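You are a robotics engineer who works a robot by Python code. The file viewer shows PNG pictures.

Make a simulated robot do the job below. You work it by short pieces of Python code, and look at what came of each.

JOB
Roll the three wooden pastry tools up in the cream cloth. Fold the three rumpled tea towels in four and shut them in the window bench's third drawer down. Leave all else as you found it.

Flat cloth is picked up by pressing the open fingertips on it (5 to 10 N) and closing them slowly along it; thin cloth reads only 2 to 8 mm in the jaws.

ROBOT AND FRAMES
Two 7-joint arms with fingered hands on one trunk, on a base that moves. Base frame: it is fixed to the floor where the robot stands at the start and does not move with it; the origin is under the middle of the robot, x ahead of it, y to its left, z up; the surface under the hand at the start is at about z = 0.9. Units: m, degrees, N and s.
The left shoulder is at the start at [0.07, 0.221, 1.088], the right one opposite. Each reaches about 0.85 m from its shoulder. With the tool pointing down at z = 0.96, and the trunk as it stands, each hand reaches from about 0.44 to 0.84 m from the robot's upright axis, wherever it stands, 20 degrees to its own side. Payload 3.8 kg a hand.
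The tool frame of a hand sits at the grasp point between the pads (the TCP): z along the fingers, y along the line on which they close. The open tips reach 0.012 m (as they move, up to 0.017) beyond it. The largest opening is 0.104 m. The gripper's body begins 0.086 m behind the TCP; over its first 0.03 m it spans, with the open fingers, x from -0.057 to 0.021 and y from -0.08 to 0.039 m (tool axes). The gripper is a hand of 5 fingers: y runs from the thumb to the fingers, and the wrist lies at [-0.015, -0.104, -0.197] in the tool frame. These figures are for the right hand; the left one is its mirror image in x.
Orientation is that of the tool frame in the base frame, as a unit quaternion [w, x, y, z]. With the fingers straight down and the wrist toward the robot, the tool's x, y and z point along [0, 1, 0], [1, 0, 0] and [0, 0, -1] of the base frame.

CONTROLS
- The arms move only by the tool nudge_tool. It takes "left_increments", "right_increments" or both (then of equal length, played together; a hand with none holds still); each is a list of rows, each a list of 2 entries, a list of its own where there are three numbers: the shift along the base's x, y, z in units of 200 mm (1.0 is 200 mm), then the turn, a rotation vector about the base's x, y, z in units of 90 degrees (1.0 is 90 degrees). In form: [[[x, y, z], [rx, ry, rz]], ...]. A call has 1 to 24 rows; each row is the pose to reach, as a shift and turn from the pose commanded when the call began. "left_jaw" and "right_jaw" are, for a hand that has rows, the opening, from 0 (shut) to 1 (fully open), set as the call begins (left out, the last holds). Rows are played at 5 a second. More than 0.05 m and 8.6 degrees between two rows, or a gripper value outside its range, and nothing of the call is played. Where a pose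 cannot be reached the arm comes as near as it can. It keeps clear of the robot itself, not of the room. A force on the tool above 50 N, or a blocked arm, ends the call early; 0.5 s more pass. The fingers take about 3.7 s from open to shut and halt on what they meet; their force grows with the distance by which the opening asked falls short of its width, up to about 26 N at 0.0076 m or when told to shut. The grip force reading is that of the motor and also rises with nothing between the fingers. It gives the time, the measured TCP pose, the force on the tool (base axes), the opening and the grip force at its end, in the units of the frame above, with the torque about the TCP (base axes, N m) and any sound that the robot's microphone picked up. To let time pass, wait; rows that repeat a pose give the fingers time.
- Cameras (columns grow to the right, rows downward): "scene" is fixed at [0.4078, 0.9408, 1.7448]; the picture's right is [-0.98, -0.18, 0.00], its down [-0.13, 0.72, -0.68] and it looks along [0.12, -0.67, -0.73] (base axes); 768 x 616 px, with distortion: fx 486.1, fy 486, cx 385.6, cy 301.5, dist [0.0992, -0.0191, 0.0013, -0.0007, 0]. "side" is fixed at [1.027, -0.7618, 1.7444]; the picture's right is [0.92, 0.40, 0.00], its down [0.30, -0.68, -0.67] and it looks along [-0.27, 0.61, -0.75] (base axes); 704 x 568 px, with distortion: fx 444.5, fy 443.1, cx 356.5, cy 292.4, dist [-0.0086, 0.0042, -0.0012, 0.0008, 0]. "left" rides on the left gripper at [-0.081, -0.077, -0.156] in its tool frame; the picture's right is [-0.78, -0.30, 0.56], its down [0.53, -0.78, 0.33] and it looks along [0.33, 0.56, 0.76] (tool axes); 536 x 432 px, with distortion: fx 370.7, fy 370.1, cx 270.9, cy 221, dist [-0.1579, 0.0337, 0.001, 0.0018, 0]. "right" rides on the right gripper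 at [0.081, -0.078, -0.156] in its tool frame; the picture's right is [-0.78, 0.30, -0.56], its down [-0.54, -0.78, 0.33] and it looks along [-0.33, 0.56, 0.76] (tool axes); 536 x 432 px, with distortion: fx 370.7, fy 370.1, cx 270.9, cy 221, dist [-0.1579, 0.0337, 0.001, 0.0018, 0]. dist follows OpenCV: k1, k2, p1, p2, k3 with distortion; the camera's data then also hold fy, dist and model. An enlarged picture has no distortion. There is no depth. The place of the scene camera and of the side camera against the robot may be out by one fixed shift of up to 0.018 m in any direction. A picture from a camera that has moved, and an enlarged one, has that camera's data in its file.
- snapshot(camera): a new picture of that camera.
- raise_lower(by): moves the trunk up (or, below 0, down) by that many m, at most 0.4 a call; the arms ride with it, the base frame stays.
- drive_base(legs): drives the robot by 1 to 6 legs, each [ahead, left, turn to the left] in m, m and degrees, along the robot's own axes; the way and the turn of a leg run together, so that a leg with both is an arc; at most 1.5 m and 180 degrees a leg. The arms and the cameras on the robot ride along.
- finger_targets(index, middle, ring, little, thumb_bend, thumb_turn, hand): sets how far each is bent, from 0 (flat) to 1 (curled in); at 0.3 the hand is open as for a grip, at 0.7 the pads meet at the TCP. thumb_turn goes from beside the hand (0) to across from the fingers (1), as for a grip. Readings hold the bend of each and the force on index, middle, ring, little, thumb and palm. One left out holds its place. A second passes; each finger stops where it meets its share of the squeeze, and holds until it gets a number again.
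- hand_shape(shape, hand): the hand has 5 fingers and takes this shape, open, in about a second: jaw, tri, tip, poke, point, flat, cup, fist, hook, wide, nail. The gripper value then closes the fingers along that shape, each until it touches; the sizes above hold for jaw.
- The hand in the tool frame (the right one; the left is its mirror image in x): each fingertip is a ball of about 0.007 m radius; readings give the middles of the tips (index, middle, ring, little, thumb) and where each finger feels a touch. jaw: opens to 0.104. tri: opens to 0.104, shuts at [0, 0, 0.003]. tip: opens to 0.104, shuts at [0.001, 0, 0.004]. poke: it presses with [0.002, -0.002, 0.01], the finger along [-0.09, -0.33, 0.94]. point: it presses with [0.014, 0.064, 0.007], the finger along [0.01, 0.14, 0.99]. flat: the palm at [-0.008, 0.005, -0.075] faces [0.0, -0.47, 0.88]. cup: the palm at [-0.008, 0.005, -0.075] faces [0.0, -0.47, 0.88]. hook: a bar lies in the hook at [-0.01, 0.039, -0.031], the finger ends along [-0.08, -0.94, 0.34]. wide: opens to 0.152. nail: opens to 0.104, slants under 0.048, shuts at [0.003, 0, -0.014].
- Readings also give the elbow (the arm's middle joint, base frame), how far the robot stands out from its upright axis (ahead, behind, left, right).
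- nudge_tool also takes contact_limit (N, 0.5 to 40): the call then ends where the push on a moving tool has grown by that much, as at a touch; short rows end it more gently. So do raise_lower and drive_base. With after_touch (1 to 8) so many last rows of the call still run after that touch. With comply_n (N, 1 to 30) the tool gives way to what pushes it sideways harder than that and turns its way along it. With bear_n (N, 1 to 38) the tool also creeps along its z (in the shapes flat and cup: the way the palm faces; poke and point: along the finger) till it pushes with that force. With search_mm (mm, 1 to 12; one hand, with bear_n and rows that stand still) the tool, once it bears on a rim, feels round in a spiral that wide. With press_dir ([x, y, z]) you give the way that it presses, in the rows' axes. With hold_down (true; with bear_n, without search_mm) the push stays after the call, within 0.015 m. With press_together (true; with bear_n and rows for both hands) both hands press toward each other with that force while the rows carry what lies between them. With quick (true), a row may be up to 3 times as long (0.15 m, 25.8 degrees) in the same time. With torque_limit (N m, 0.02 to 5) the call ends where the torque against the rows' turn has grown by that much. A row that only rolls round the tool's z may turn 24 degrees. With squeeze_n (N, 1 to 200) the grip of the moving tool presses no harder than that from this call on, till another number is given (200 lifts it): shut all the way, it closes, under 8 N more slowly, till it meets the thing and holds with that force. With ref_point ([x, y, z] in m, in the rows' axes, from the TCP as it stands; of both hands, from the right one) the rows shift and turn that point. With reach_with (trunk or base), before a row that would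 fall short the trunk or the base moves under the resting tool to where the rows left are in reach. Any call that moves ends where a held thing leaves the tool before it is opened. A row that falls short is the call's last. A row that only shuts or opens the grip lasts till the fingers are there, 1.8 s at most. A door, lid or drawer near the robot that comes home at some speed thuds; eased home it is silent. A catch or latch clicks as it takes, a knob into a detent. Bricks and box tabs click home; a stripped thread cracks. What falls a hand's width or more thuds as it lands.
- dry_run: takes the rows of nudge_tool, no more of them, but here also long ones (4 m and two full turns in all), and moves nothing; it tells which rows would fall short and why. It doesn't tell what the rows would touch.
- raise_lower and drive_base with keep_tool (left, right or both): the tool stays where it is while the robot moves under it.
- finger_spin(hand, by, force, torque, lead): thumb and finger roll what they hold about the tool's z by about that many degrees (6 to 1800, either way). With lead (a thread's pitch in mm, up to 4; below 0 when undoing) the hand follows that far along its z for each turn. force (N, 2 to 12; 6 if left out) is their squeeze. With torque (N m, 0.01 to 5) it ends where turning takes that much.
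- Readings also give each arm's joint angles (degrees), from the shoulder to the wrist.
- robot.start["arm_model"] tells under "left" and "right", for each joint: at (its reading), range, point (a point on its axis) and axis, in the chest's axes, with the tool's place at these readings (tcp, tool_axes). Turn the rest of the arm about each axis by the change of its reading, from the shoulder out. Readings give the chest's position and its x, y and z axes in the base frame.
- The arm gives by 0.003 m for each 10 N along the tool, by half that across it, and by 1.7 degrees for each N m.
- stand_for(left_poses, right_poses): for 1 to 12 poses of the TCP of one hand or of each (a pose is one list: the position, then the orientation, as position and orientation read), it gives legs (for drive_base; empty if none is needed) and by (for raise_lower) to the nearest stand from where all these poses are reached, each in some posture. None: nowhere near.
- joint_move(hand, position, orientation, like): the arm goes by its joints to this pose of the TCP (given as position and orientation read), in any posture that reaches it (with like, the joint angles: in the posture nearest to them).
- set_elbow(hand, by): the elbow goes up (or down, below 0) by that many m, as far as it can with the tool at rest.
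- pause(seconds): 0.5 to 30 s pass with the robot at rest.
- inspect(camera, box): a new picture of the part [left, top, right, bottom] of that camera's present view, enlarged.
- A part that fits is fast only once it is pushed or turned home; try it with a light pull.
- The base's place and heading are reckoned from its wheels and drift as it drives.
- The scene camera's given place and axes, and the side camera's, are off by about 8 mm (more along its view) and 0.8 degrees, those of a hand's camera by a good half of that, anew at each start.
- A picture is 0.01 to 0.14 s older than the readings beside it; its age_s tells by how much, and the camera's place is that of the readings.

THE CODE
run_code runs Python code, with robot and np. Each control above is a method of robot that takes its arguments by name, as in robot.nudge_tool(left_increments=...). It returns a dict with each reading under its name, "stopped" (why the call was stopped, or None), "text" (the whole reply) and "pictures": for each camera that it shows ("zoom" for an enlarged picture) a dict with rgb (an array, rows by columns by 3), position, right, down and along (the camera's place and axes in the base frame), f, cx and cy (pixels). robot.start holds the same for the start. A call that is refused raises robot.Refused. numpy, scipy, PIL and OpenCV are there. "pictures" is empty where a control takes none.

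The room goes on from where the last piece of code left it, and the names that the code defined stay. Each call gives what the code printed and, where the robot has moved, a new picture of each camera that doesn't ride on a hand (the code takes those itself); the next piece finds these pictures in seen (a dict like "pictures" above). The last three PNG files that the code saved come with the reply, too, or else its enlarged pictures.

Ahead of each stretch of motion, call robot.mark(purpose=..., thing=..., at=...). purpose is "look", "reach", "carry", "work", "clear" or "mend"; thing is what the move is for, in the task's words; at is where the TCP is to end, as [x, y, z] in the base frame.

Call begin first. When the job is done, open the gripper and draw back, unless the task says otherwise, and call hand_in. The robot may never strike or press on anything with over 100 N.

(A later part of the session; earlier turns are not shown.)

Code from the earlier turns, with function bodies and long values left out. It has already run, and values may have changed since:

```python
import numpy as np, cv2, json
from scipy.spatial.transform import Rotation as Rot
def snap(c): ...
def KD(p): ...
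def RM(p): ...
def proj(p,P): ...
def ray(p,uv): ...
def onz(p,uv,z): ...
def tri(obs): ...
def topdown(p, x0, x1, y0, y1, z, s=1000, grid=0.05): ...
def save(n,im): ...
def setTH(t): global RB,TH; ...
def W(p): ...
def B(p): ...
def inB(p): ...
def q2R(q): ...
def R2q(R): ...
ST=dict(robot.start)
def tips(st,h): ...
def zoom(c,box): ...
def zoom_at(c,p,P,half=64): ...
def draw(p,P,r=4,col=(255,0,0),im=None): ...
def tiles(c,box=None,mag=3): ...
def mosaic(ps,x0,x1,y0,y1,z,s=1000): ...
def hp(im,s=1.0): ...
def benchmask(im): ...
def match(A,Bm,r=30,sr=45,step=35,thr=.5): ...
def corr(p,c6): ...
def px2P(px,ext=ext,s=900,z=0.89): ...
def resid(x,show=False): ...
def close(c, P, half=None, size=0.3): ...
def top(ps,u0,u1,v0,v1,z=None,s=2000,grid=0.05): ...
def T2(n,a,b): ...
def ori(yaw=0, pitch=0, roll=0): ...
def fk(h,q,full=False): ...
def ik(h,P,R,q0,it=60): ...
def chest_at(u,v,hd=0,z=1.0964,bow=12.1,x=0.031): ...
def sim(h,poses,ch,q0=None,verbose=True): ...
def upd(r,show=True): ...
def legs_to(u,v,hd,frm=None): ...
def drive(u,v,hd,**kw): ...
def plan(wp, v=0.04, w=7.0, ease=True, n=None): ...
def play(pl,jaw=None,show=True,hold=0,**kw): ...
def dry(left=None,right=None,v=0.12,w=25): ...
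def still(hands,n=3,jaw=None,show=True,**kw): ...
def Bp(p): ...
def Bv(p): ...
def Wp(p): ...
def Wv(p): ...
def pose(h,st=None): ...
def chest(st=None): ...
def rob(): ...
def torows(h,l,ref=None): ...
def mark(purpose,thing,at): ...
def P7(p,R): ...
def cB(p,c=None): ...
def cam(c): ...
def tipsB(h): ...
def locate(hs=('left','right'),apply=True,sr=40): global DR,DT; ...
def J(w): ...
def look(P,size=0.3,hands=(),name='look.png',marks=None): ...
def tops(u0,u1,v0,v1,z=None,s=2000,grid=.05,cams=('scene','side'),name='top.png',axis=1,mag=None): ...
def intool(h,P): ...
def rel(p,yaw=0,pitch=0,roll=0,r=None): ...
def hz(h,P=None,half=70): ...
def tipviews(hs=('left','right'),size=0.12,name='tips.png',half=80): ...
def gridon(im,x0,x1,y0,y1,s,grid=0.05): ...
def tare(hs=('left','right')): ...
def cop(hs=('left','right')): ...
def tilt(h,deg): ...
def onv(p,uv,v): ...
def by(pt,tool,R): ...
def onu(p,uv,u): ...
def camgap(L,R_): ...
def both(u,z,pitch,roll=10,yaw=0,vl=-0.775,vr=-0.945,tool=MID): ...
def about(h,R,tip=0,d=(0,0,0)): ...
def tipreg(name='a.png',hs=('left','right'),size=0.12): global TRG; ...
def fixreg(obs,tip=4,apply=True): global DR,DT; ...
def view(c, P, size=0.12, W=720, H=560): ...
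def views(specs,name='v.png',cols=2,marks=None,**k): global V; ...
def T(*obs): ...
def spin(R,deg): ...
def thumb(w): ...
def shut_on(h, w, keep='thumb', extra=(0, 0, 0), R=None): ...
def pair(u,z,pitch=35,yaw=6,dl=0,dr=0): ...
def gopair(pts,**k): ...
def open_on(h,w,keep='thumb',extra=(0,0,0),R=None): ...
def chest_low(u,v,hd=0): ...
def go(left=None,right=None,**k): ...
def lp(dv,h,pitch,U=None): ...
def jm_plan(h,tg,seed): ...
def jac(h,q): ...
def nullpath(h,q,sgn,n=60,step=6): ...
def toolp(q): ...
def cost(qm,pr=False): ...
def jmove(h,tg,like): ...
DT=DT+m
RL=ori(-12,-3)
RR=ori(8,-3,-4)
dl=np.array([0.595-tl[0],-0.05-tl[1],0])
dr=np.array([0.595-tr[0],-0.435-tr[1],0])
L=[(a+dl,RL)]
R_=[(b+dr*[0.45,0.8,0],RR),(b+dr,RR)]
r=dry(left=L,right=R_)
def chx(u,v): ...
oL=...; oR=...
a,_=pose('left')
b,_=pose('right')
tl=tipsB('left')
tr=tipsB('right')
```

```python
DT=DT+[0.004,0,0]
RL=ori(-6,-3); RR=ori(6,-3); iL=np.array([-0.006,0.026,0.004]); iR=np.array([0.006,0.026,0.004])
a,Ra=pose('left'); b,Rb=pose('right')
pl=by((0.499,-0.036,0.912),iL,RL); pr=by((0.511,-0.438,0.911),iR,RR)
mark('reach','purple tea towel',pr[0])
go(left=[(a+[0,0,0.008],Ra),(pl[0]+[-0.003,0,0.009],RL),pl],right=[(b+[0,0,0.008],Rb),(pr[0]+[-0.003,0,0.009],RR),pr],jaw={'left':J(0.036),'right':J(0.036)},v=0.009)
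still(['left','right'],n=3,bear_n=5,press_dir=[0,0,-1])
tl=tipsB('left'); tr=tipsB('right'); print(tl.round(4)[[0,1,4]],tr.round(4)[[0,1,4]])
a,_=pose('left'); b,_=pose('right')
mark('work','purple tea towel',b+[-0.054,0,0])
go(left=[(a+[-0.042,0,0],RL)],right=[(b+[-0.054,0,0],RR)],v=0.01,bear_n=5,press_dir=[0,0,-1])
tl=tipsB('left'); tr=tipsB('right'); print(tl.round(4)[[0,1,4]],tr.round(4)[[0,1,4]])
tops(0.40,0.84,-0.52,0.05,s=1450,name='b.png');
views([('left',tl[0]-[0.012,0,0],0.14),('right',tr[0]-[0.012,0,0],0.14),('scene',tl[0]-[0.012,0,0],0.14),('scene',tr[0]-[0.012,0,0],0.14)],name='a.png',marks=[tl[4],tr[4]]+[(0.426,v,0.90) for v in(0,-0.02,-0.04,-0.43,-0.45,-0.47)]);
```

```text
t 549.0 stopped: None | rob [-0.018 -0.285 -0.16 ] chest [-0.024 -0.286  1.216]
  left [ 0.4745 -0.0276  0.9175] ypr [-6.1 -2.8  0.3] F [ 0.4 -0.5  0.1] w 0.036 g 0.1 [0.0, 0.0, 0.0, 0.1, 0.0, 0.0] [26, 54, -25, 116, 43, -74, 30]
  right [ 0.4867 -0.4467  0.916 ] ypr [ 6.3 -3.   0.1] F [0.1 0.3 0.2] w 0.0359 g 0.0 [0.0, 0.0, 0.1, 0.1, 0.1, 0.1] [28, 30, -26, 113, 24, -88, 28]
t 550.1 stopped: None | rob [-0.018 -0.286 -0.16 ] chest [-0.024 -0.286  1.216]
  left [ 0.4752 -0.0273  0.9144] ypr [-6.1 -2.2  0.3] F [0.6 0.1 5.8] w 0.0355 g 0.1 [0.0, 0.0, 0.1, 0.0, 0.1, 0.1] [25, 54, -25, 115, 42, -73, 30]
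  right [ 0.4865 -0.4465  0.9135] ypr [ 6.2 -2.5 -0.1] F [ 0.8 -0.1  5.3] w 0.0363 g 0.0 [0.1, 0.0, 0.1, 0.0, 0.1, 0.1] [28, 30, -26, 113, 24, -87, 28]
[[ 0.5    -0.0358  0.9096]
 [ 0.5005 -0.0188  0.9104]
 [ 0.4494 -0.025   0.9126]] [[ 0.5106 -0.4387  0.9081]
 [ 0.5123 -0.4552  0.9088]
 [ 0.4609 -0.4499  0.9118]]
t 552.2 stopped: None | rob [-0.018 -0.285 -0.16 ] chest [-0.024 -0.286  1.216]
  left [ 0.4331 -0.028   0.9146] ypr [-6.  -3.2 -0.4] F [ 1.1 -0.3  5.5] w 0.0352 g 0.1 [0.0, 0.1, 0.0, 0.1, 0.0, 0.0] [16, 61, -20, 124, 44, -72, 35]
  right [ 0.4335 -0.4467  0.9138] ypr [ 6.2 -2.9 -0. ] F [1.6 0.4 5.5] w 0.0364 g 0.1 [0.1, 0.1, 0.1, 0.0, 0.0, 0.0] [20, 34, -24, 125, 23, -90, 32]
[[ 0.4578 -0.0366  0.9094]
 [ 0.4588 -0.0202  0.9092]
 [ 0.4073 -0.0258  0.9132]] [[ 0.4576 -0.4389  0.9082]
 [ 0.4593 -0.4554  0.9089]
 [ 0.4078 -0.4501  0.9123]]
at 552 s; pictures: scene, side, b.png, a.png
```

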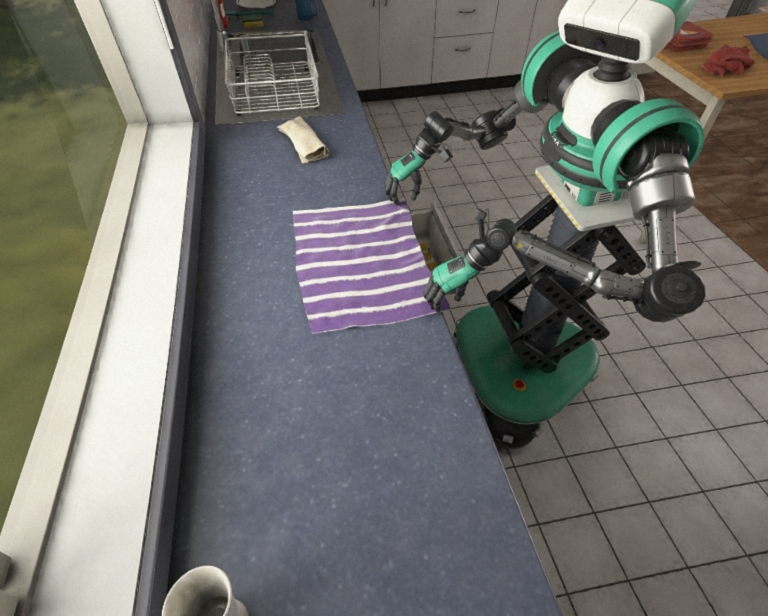

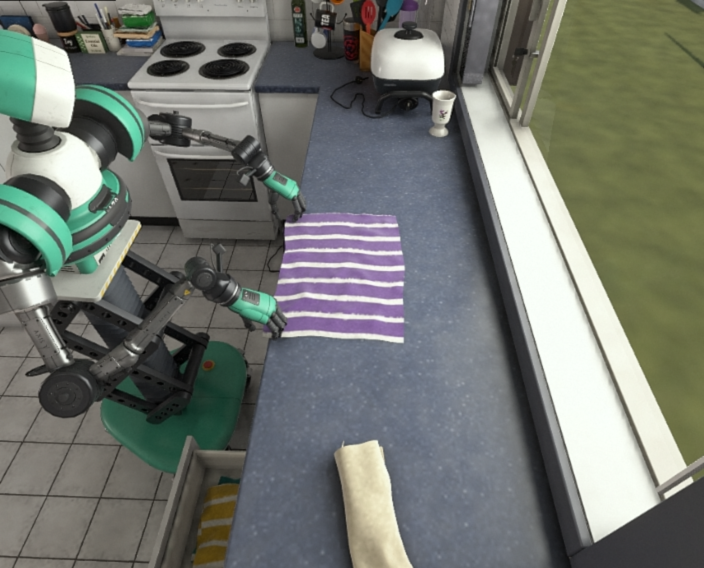

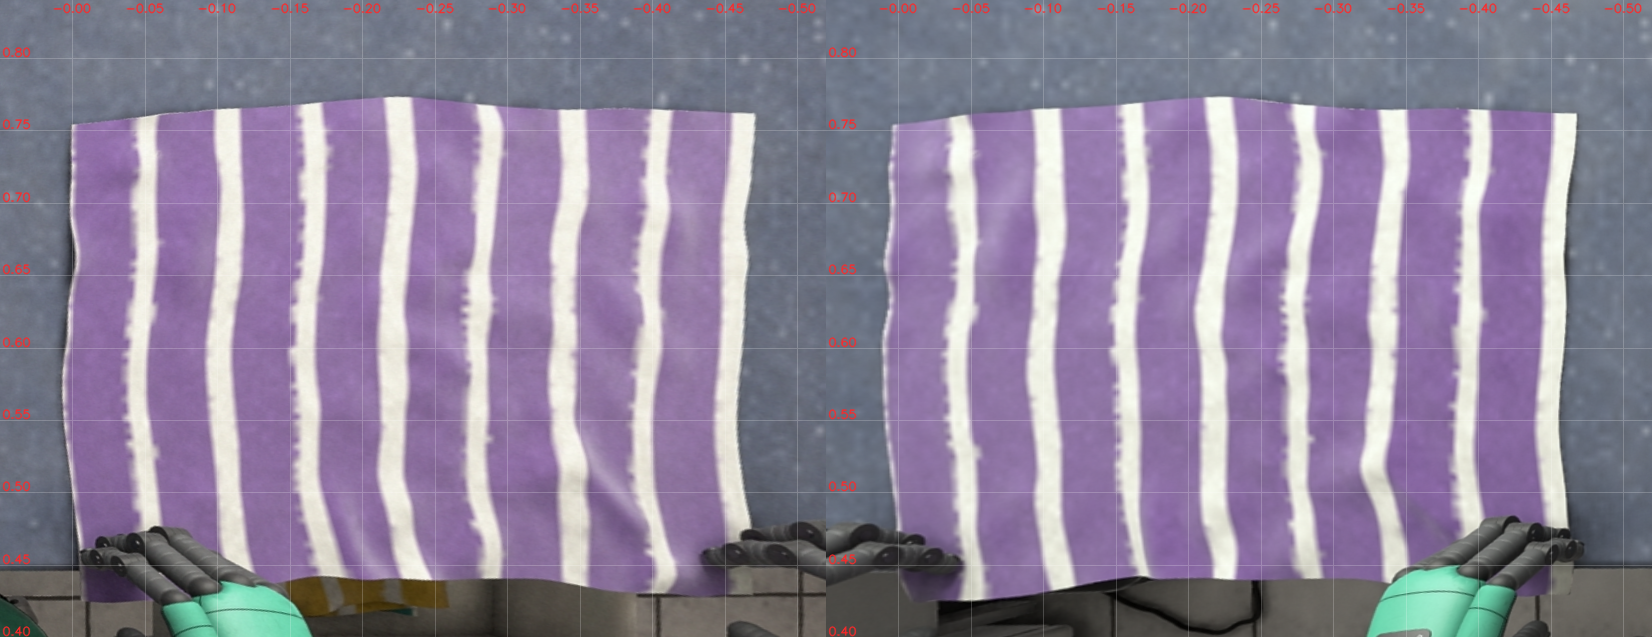

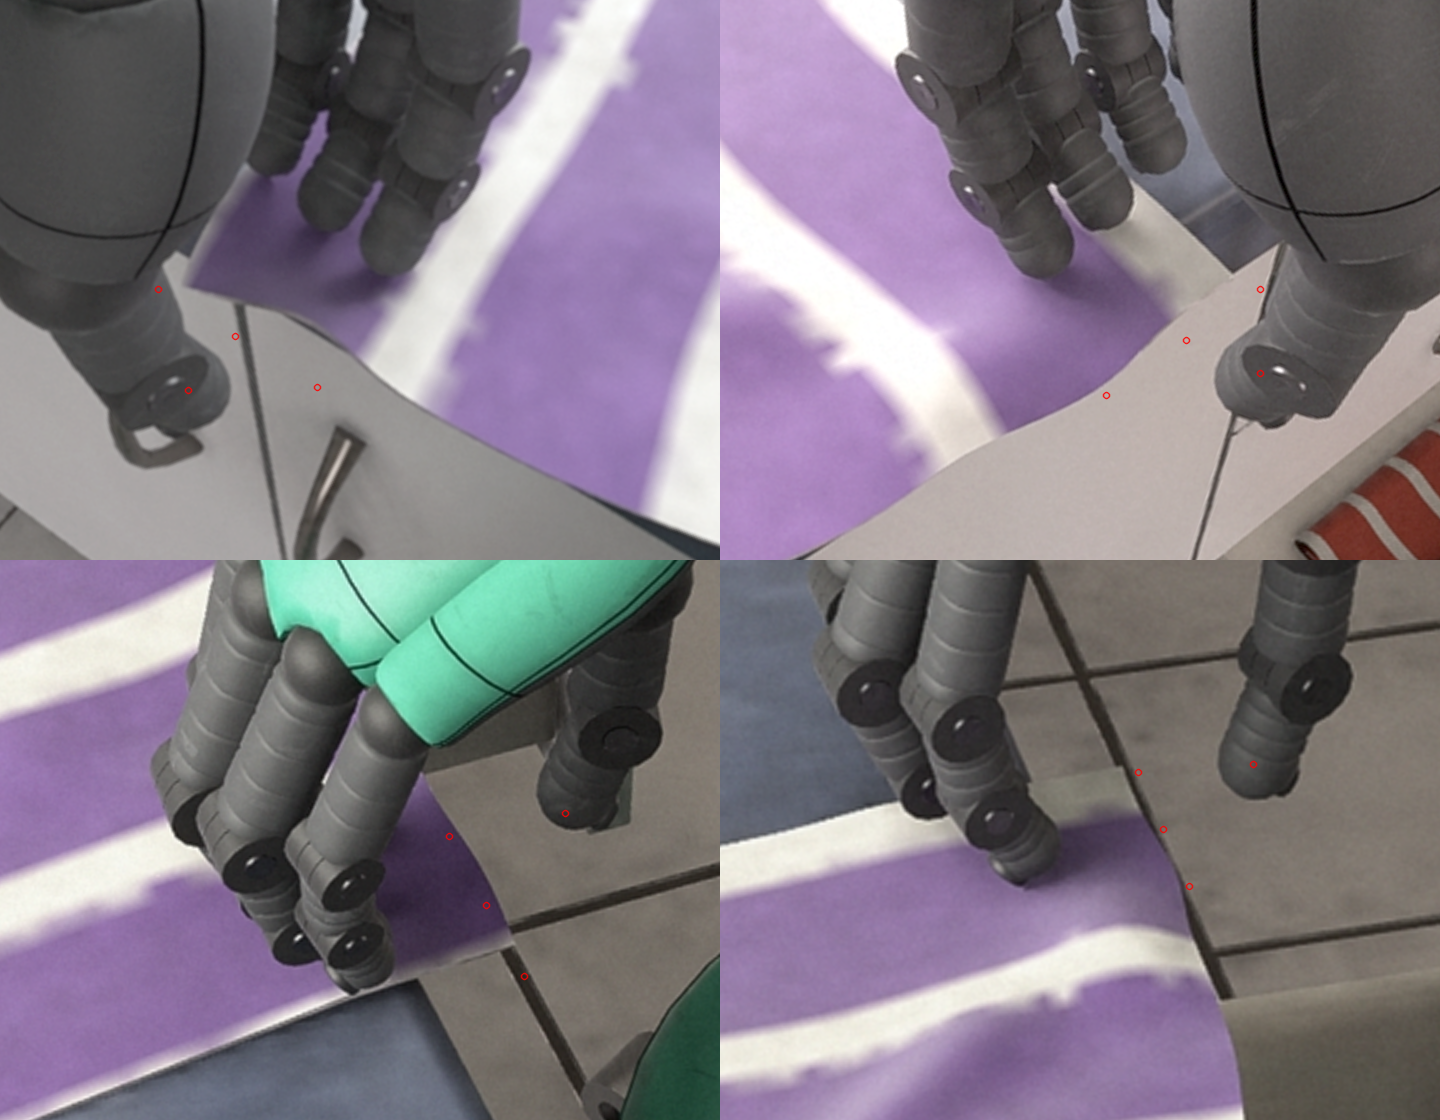

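```python
tL=np.array(ST['left_fingertips'][4]); tR=np.array(ST['right_fingertips'][4])
PL=ori(-6,41); PR=ori(6,41)
L=[about('left',ori(-6,12),d=(0,0,0.004)),about('left',PL,d=(0.003,0,0.005)),by((0.436,-0.026,0.881),tL,PL),by((0.437,-0.026,0.905),tL,PL)]
R_=[about('right',ori(6,12),d=(0,0,0.004)),about('right',PR,d=(0.003,0,0.005)),by((0.437,-0.448,0.880),tR,PR),by((0.438,-0.448,0.904),tR,PR)]
for l,t in((L,tL),(R_,tR)): print([ (p+R@t).round(3) for p,R in l])
r=dry(left=L,right=R_)
if 'every row' in r['text']:
    mark('reach','purple tea towel',L[-1][0])
    go(left=L[:2],right=R_[:2],v=0.012)
    go(left=L[2:],right=R_[2:],v=0.009)
    tl=tipsB('left'); tr=tipsB('right'); print(tl.round(4)[[0,1,4]],tr.round(4)[[0,1,4]])
    views([('left',tl[4]+[0,0,0.01],0.12),('right',tr[4]+[0,0,0.01],0.12),('scene',tl[4],0.12),('scene',tr[4],0.12)],name='a.png');
```

```text
[array([ 0.408, -0.026,  0.904]), array([ 0.422, -0.027,  0.881]), array([ 0.436, -0.026,  0.881]), array([ 0.437, -0.026,  0.905])]
[array([ 0.408, -0.45 ,  0.903]), array([ 0.422, -0.449,  0.881]), array([ 0.437, -0.448,  0.88 ]), array([ 0.438, -0.448,  0.904])]
dry: every row is in reach
left fingertips at the last pose, as now bent (base frame): [[0.471, 0.135, 0.935], [0.467, 0.151, 0.935], [0.46, 0.167, 0.938], [0.451, 0.18, 0.949], [0.432, 0.13, 0.902]]
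right fingertips at the last pose, as now bent (base frame): [[0.617, -0.241, 0.933], [0.625, -0.256, 0.933], [0.632, -0.271, 0.936], [0.631, -0.287, 0.946], [0.585, -0.264, 0.9]]
t 554.4 stopped: None | rob [-0.018 -0.285 -0.16 ] chest [-0.024 -0.286  1.216]
  left [ 0.4381 -0.0279  0.8979] ypr [-5.8 40.5 -0. ] F [ 0.4 -0.8  0.2] w 0.0357 g 0.1 [0.0, 0.0, 0.0, 0.0, 0.1, 0.0] [-27, 39, 0, 128, -20, -21, 54]
  right [ 0.4379 -0.4465  0.8973] ypr [ 5.7 40.4  0.4] F [1.6 1.3 0.3] w 0.0365 g 0.0 [0.1, 0.0, 0.0, 0.0, 0.0, 0.0] [-17, 30, -17, 129, -32, -32, 53]
t 556.4 stopped: None | rob [-0.018 -0.286 -0.16 ] chest [-0.024 -0.286  1.216]
  left [ 0.4552 -0.0274  0.924 ] ypr [-5.8 40.8 -0.1] F [ 0.4 -0.8  0. ] w 0.0357 g 0.1 [0.1, 0.0, 0.0, 0.0, 0.0, 0.0] [-23, 44, 0, 129, -16, -25, 56]
  right [ 0.4559 -0.4451  0.9229] ypr [ 6.3 40.7 -0.3] F [1.9 1.2 0.6] w 0.0361 g 0.1 [0.0, 0.0, 0.0, 0.0, 0.1, 0.0] [-12, 33, -18, 130, -26, -37, 50]
[[ 0.4764 -0.0355  0.9379]
 [ 0.4787 -0.0194  0.9384]
 [ 0.4376 -0.0262  0.905 ]] [[ 0.4769 -0.4374  0.9359]
 [ 0.4782 -0.454   0.9365]
 [ 0.4384 -0.4477  0.904 ]]
at 556 s; pictures: scene, side, a.png
```

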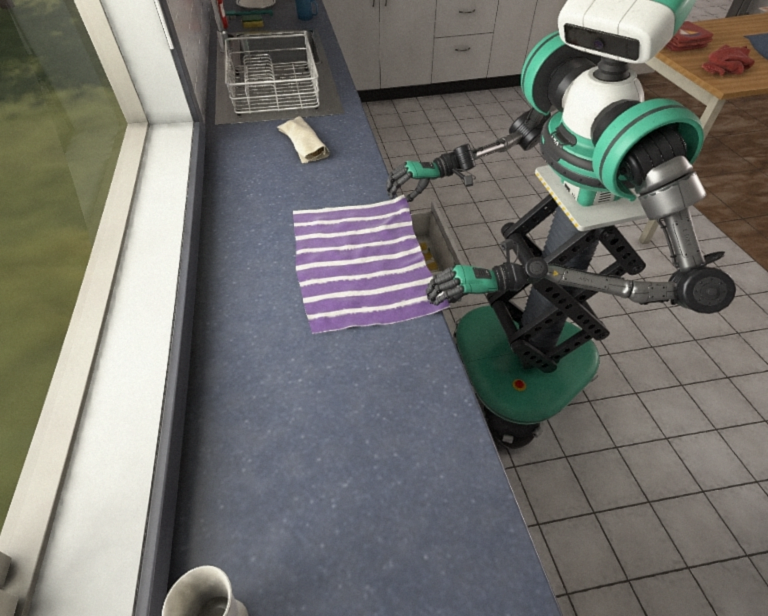

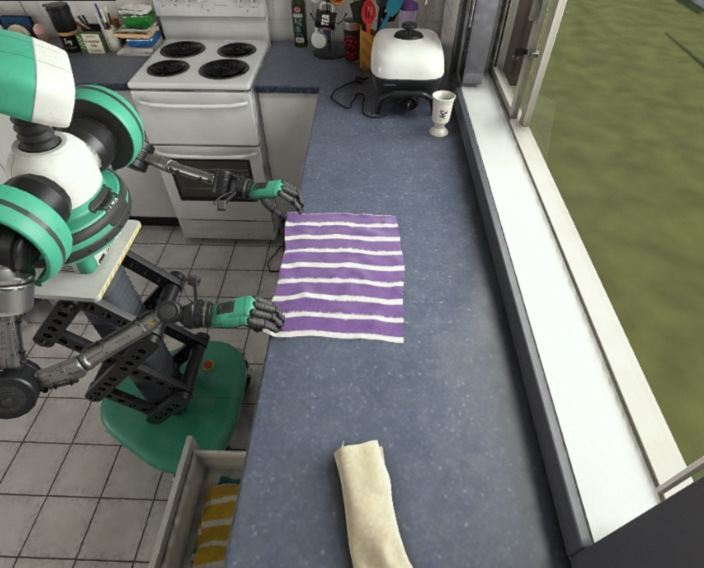

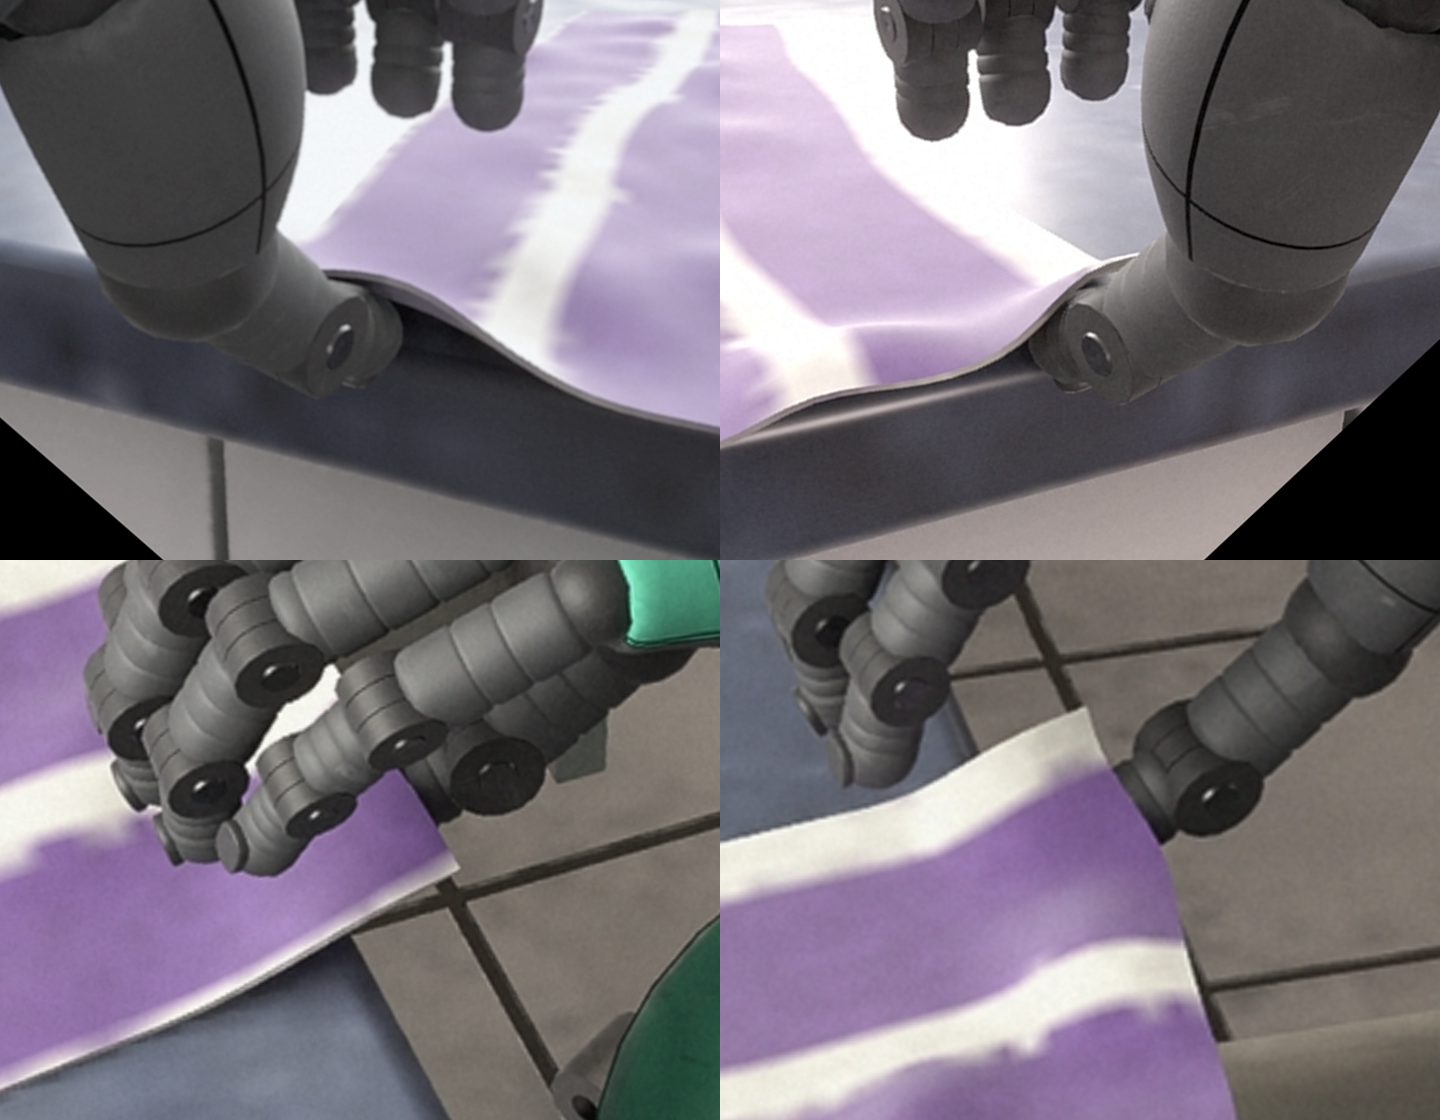

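```python
l=shut_on('left',ST['left_width'],extra=(0.002,0,0.004)); r=shut_on('right',ST['right_width'],extra=(0.002,0,0.004))
go(left=[l],right=[r],jaw={'left':0,'right':0},n=7,ease=False,hold=2,squeeze_n=20)
a,Ra=pose('left'); b,Rb=pose('right')
views([('left',a,0.10),('right',b,0.10),('scene',a,0.10),('scene',b,0.10),('side',a,0.10),('side',b,0.10)],name='a.png',marks=[a,b]);
tops(0.40,0.84,-0.52,0.05,s=1450,name='b.png');
```

```text
t 558.6 stopped: None | rob [-0.018 -0.286 -0.16 ] chest [-0.024 -0.286  1.217]
  left [ 0.4432 -0.0254  0.9158] ypr [-5.8 40.8 -0.1] F [ 0.2 -0.7 -0.1] w 0.0 g 19.6 [0.1, 0.1, 0.1, 0.1, 0.1, 0.0] [-26, 42, 1, 130, -18, -23, 56]
  right [ 0.4437 -0.4469  0.914 ] ypr [ 6.3 40.7 -0.3] F [1.6 1.5 0.7] w 0.0 g 17.3 [0.0, 0.0, 0.1, 0.0, 0.3, 0.1] [-15, 32, -18, 131, -29, -35, 52]
at 559 s; pictures: scene, side, a.png, b.png
```

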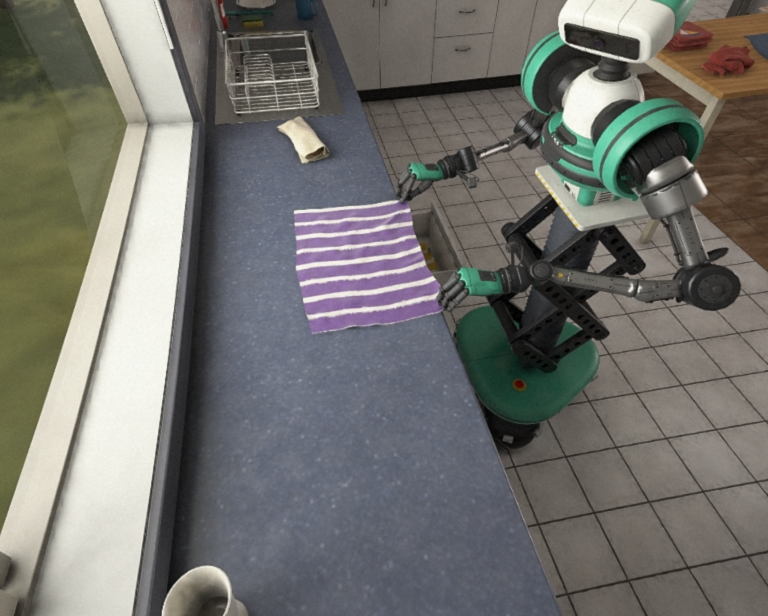

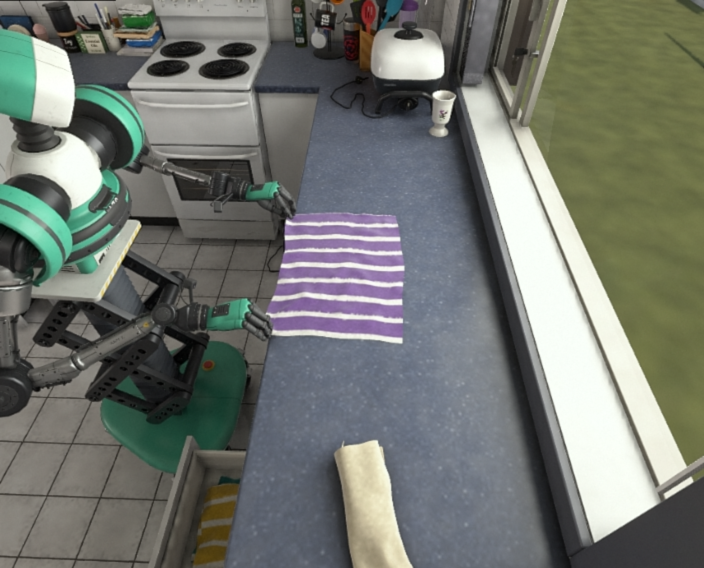

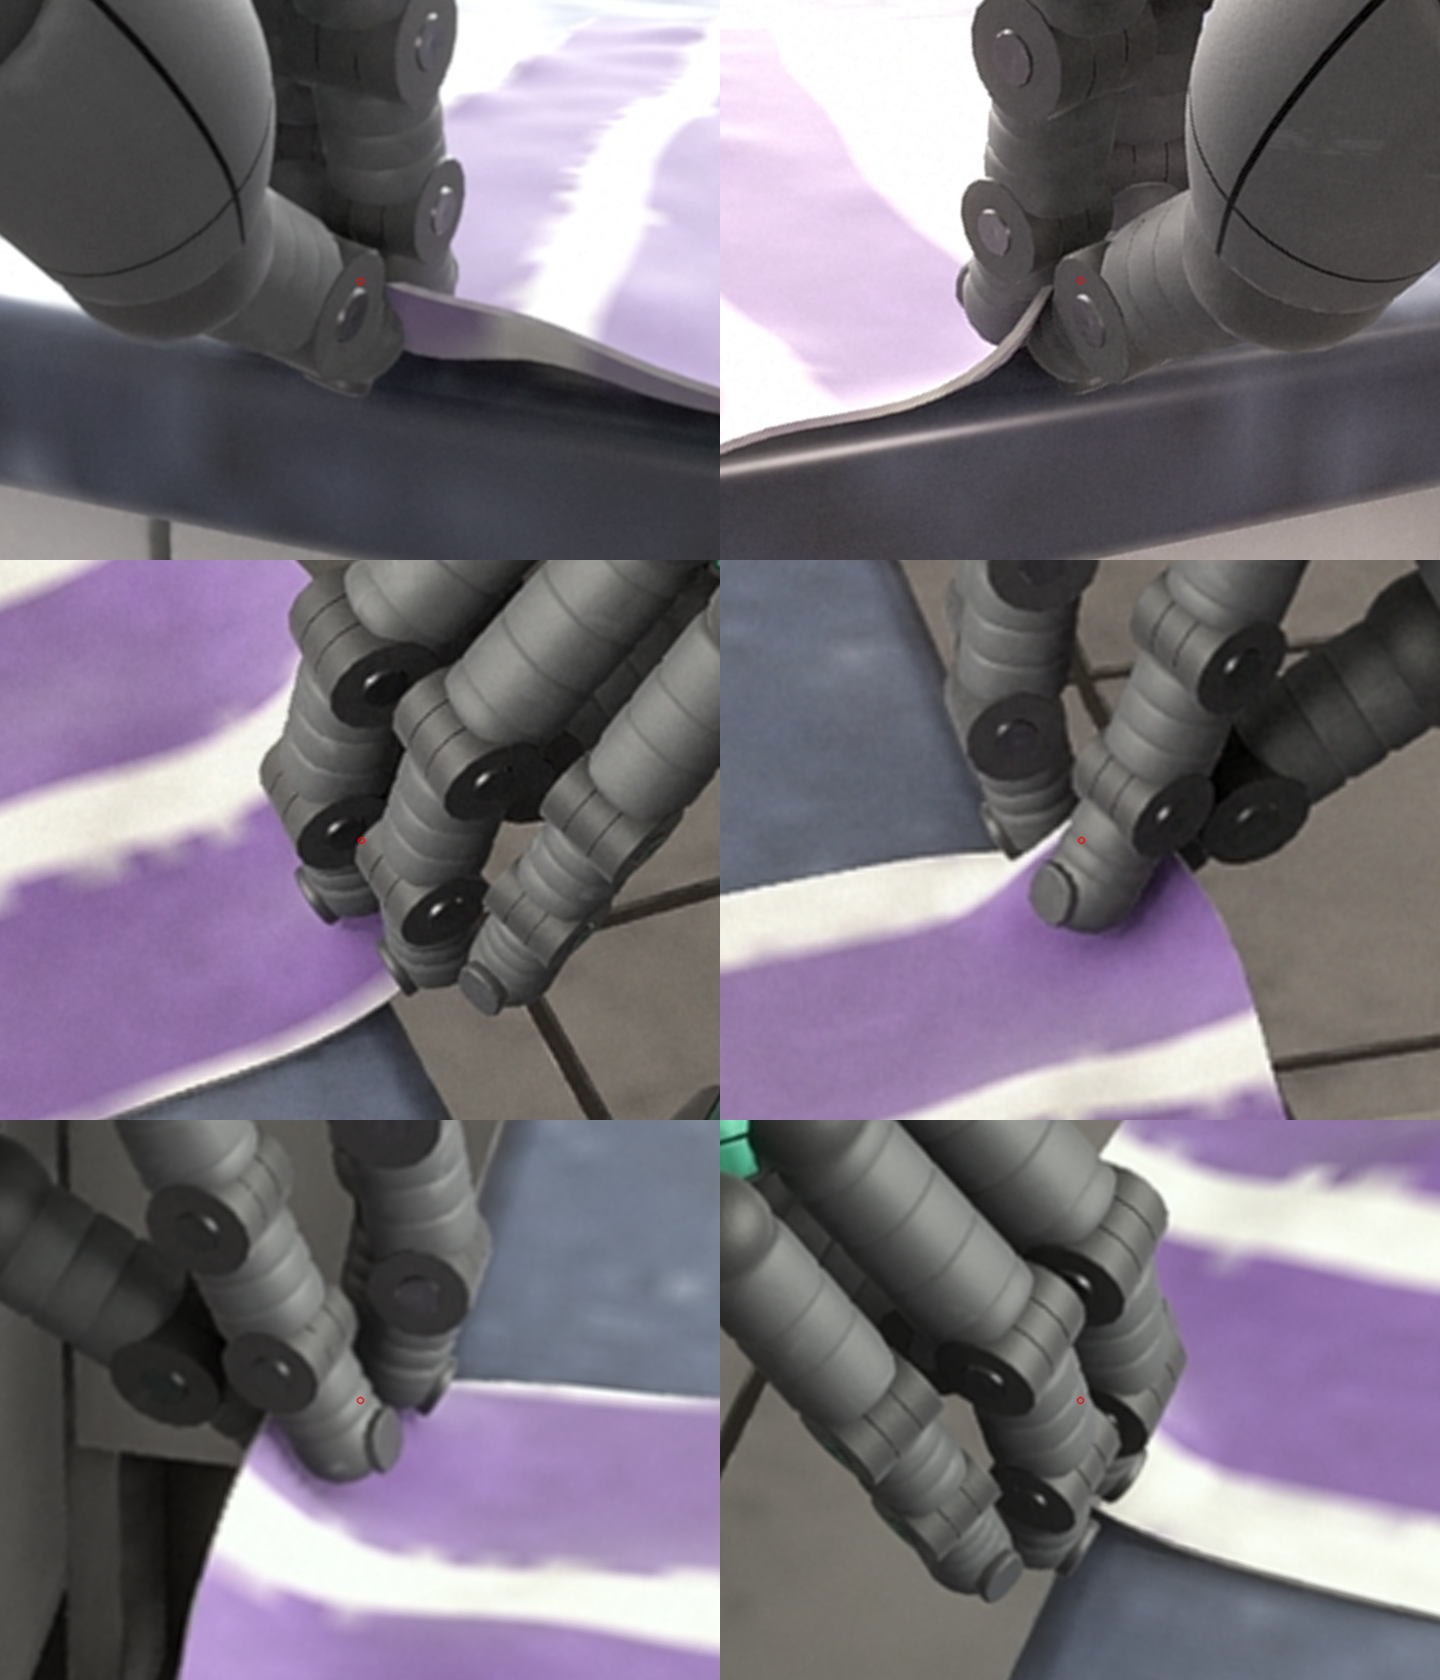

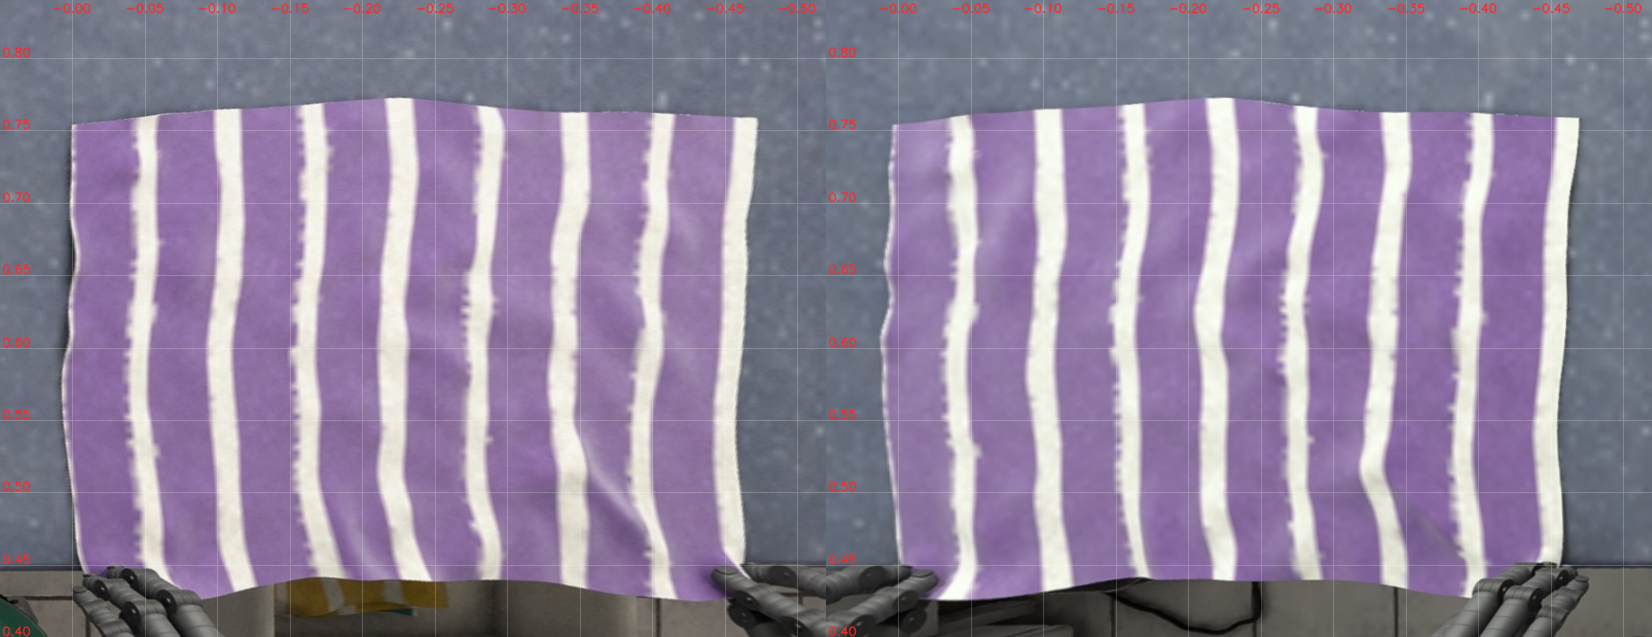

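```python
vl,vr=-0.0235,-0.449
pts=[pair(0.453,0.942,36),pair(0.485,0.985,20),pair(0.53,1.015,3)]
L_,R_=zip(*pts); r=dry(left=list(L_),right=list(R_))
if 'every row' in r['text']:
    mark('work','purple tea towel',(0.736,vl,0.923))
    gopair(pts,v=0.02)
    upd(robot.drive_base(legs=[legs_to(0.115,rob()[1],rob()[2])]))
    a,_=pose('left'); b,_=pose('right')
    tl=tipsB('left'); tr=tipsB('right')
    tops(0.44,0.84,-0.52,0.05,s=1450,name='b.png');
    views([('scene',tl[0],0.14),('side',tl[0],0.14),('scene',tr[0],0.14),('side',tr[0],0.14)],name='a.png',marks=[tl[0],tl[4],tr[0],tr[4]]);
```

```text
dry: every row is in reach
left fingertips at the last pose, as now bent (base frame): [[0.523, 0.16, 1.011], [0.521, 0.178, 1.01], [0.512, 0.192, 1.015], [0.508, 0.207, 1.027], [0.513, 0.164, 1.01]]
right fingertips at the last pose, as now bent (base frame): [[0.67, -0.223, 1.011], [0.679, -0.241, 1.011], [0.685, -0.257, 1.015], [0.693, -0.269, 1.027], [0.668, -0.233, 1.012]]
t 561.2 stopped: None | rob [-0.018 -0.286 -0.16 ] chest [-0.024 -0.286  1.216]
  left [ 0.53   -0.0243  1.0149] ypr [-6.2  3.1  0.1] F [ 0.2 -0.6 -0.2] w 0.0 g 20.0 [0.0, 0.0, 0.0, 0.1, 0.0, 0.1] [44, 53, -29, 110, 48, -78, 28]
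  right [ 0.5305 -0.4491  1.0153] ypr [ 5.8  3.1 -0.1] F [ 0.2  0.2 -0.4] w 0.0 g 19.7 [0.0, 0.0, 0.0, 0.0, 0.1, 0.1] [42, 29, -26, 111, 28, -92, 28]
t 562.8 stopped: None | rob [ 0.119 -0.282 -0.26 ] chest [ 0.113 -0.286  1.216]
  left [ 0.6674 -0.0268  1.0128] ypr [-6.5  2.9  0. ] F [ 0.5 -0.5 -0.2] w 0.0 g 20.5 [0.0, 0.0, 0.1, 0.0, 0.0, 0.0] [44, 54, -29, 110, 49, -78, 28]
  right [ 0.6658 -0.4522  1.0137] ypr [ 5.5  3.  -0. ] F [0.6 0.6 0.1] w 0.0 g 19.5 [0.1, 0.0, 0.0, 0.1, 0.1, 0.0] [42, 29, -26, 111, 28, -92, 28]
at 564 s; pictures: scene, side, b.png, a.png
```

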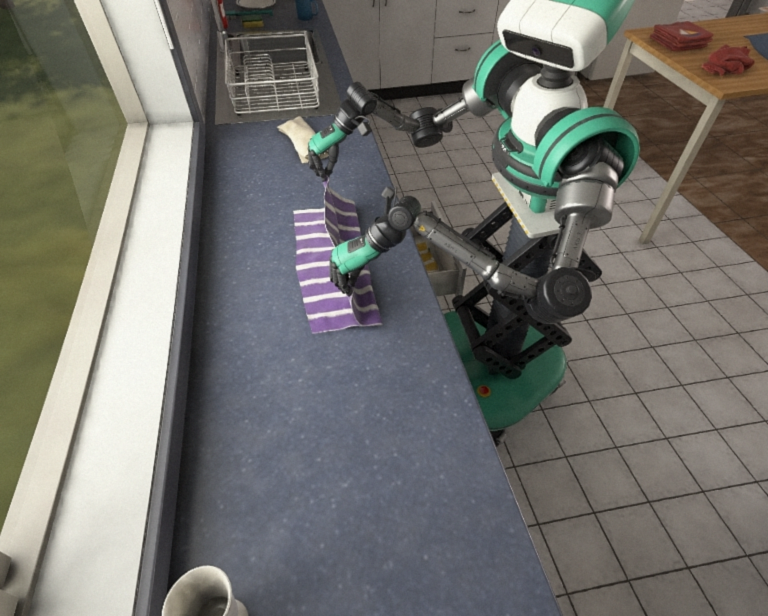

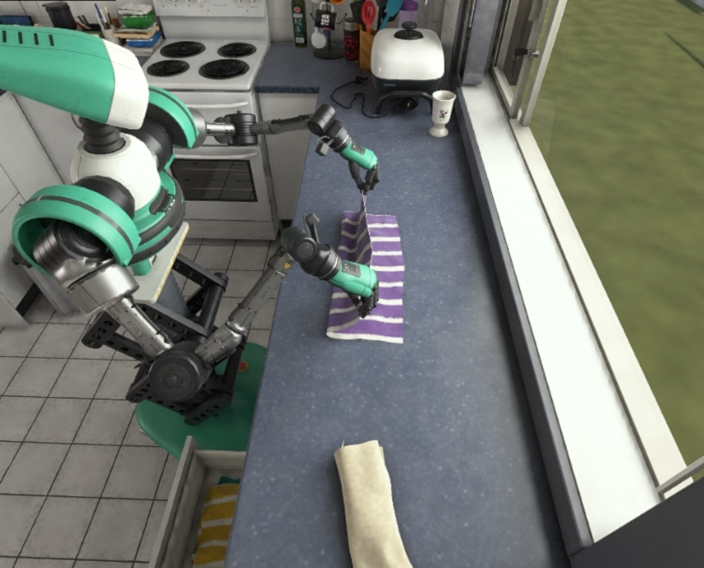

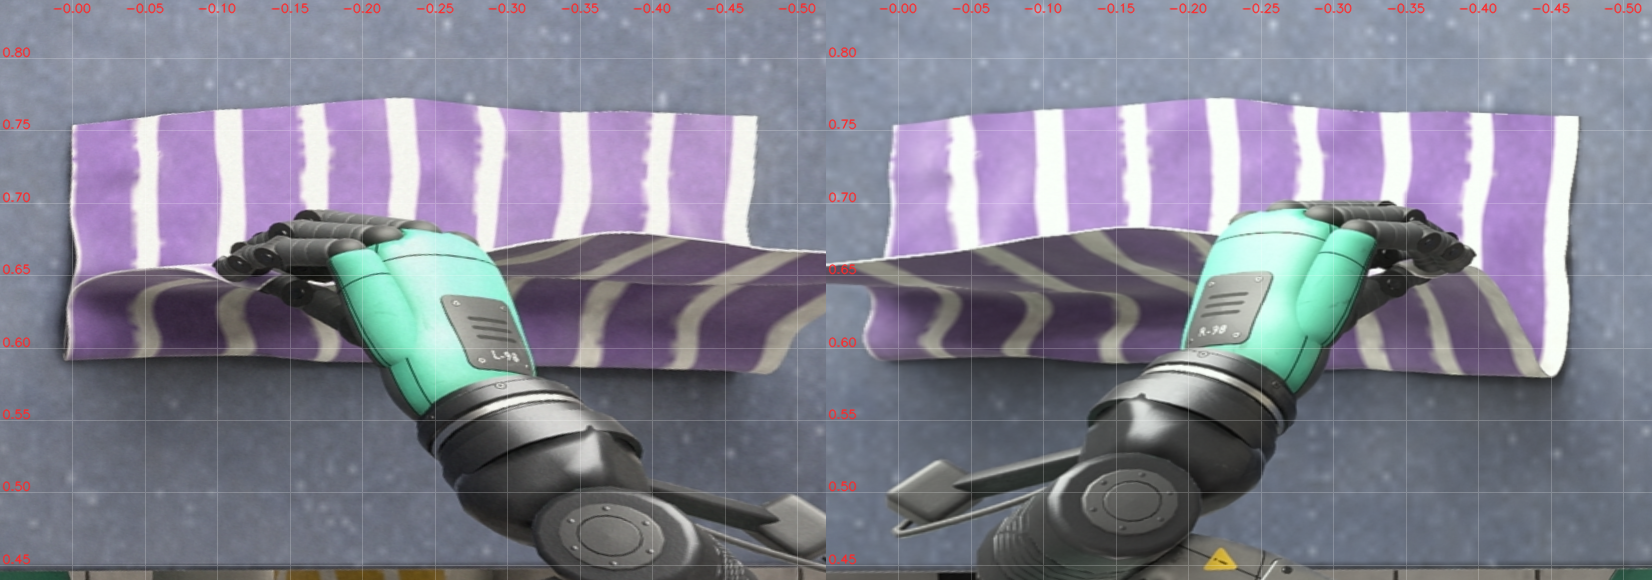

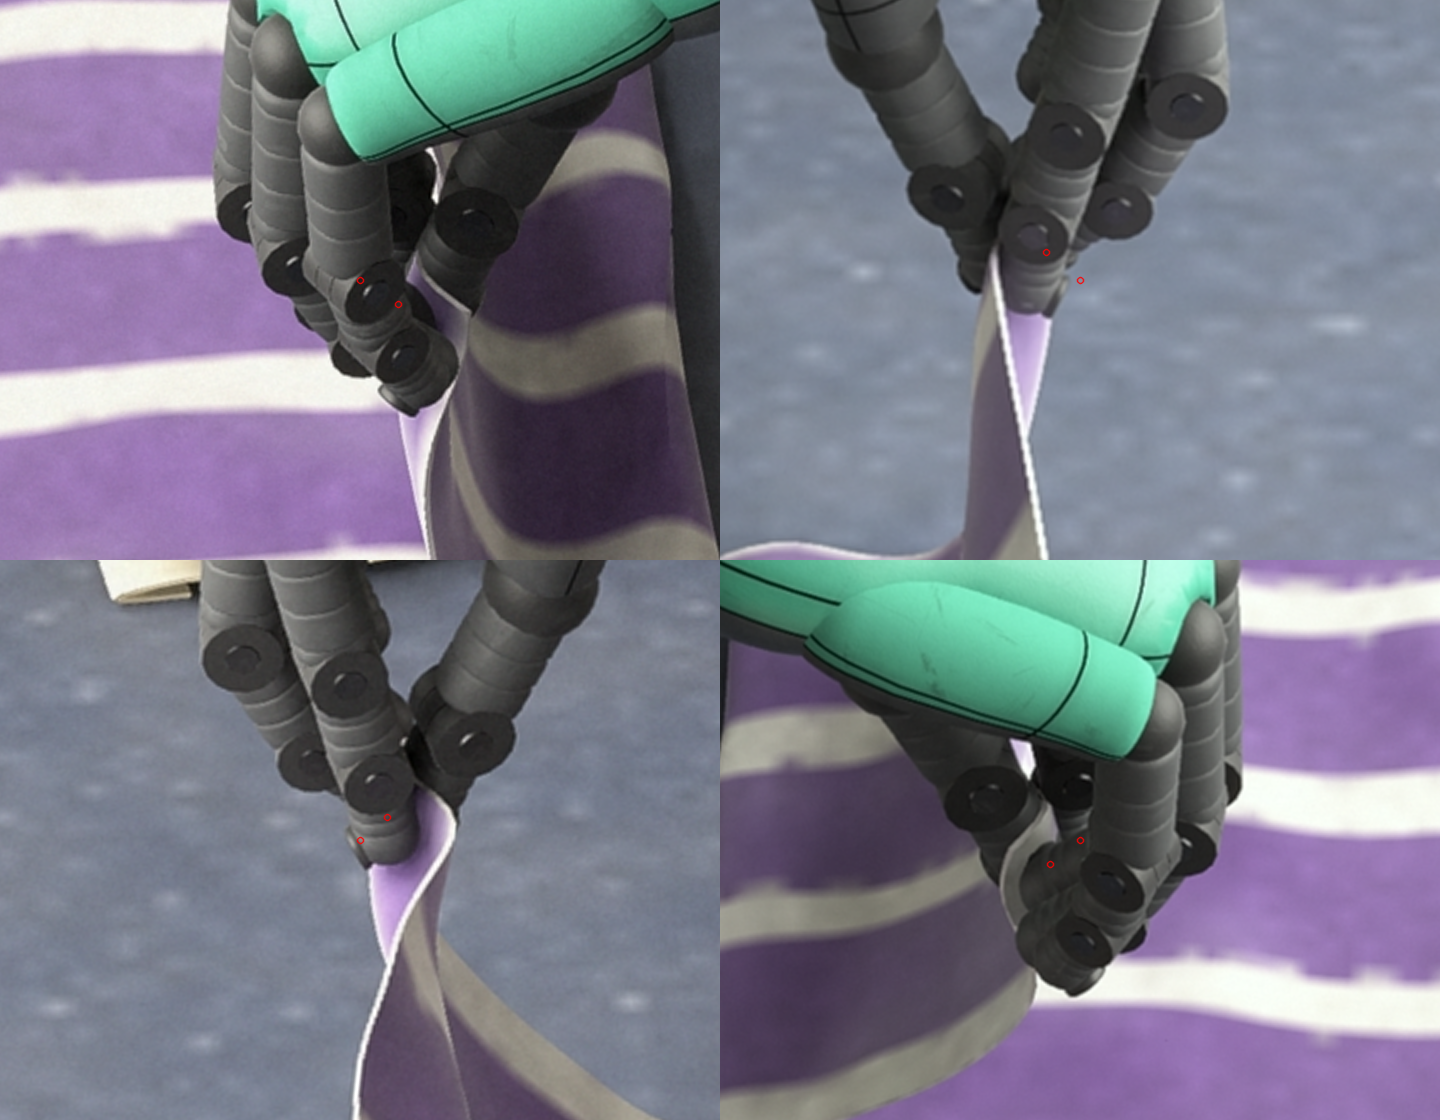

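```python
DT=DT+[-0.007,0.001,0]
vl,vr=-0.0225,-0.450
pts=[pair(0.70,0.985,-12,dr=0.004),pair(0.73,0.946,-24,dr=0.007),pair(0.738,0.923,-28,dr=0.008)]
L_,R_=zip(*pts); r=dry(left=list(L_),right=list(R_))
if 'every row' in r['text']:
    gopair(pts,v=0.016)
    a,_=pose('left'); b,_=pose('right')
    tops(0.52,0.84,-0.52,0.05,s=1450,name='b.png');
    views([('scene',a,0.14),('left',a,0.14),('side',b,0.14),('right',b,0.14)],name='a.png');
```

```text
dry: every row is in reach
left fingertips at the last pose, as now bent (base frame): [[0.719, 0.237, 0.92], [0.715, 0.254, 0.918], [0.709, 0.269, 0.925], [0.712, 0.286, 0.935], [0.712, 0.242, 0.924]]
right fingertips at the last pose, as now bent (base frame): [[0.877, -0.148, 0.919], [0.883, -0.164, 0.919], [0.891, -0.179, 0.924], [0.905, -0.189, 0.934], [0.875, -0.157, 0.924]]
t 566.7 stopped: None | rob [ 0.112 -0.281 -0.26 ] chest [ 0.103 -0.285  1.216]
  left [ 0.7349 -0.0223  0.9244] ypr [ -6.2 -27.9   0. ] F [ 0.4 -0.5  0.7] w 0.0 g 20.5 [0.0, 0.0, 0.0, 0.0, 0.1, 0.0] [72, 22, -44, 43, 48, -88, 4]
  right [ 0.7429 -0.4497  0.9247] ypr [  6.  -28.    0.1] F [-0.5 -0.2  0.1] w 0.0 g 19.8 [0.1, 0.0, 0.0, 0.1, 0.1, 0.0] [73, 6, -34, 36, 33, -89, 7]
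at 567 s; pictures: scene, side, b.png, a.png
```

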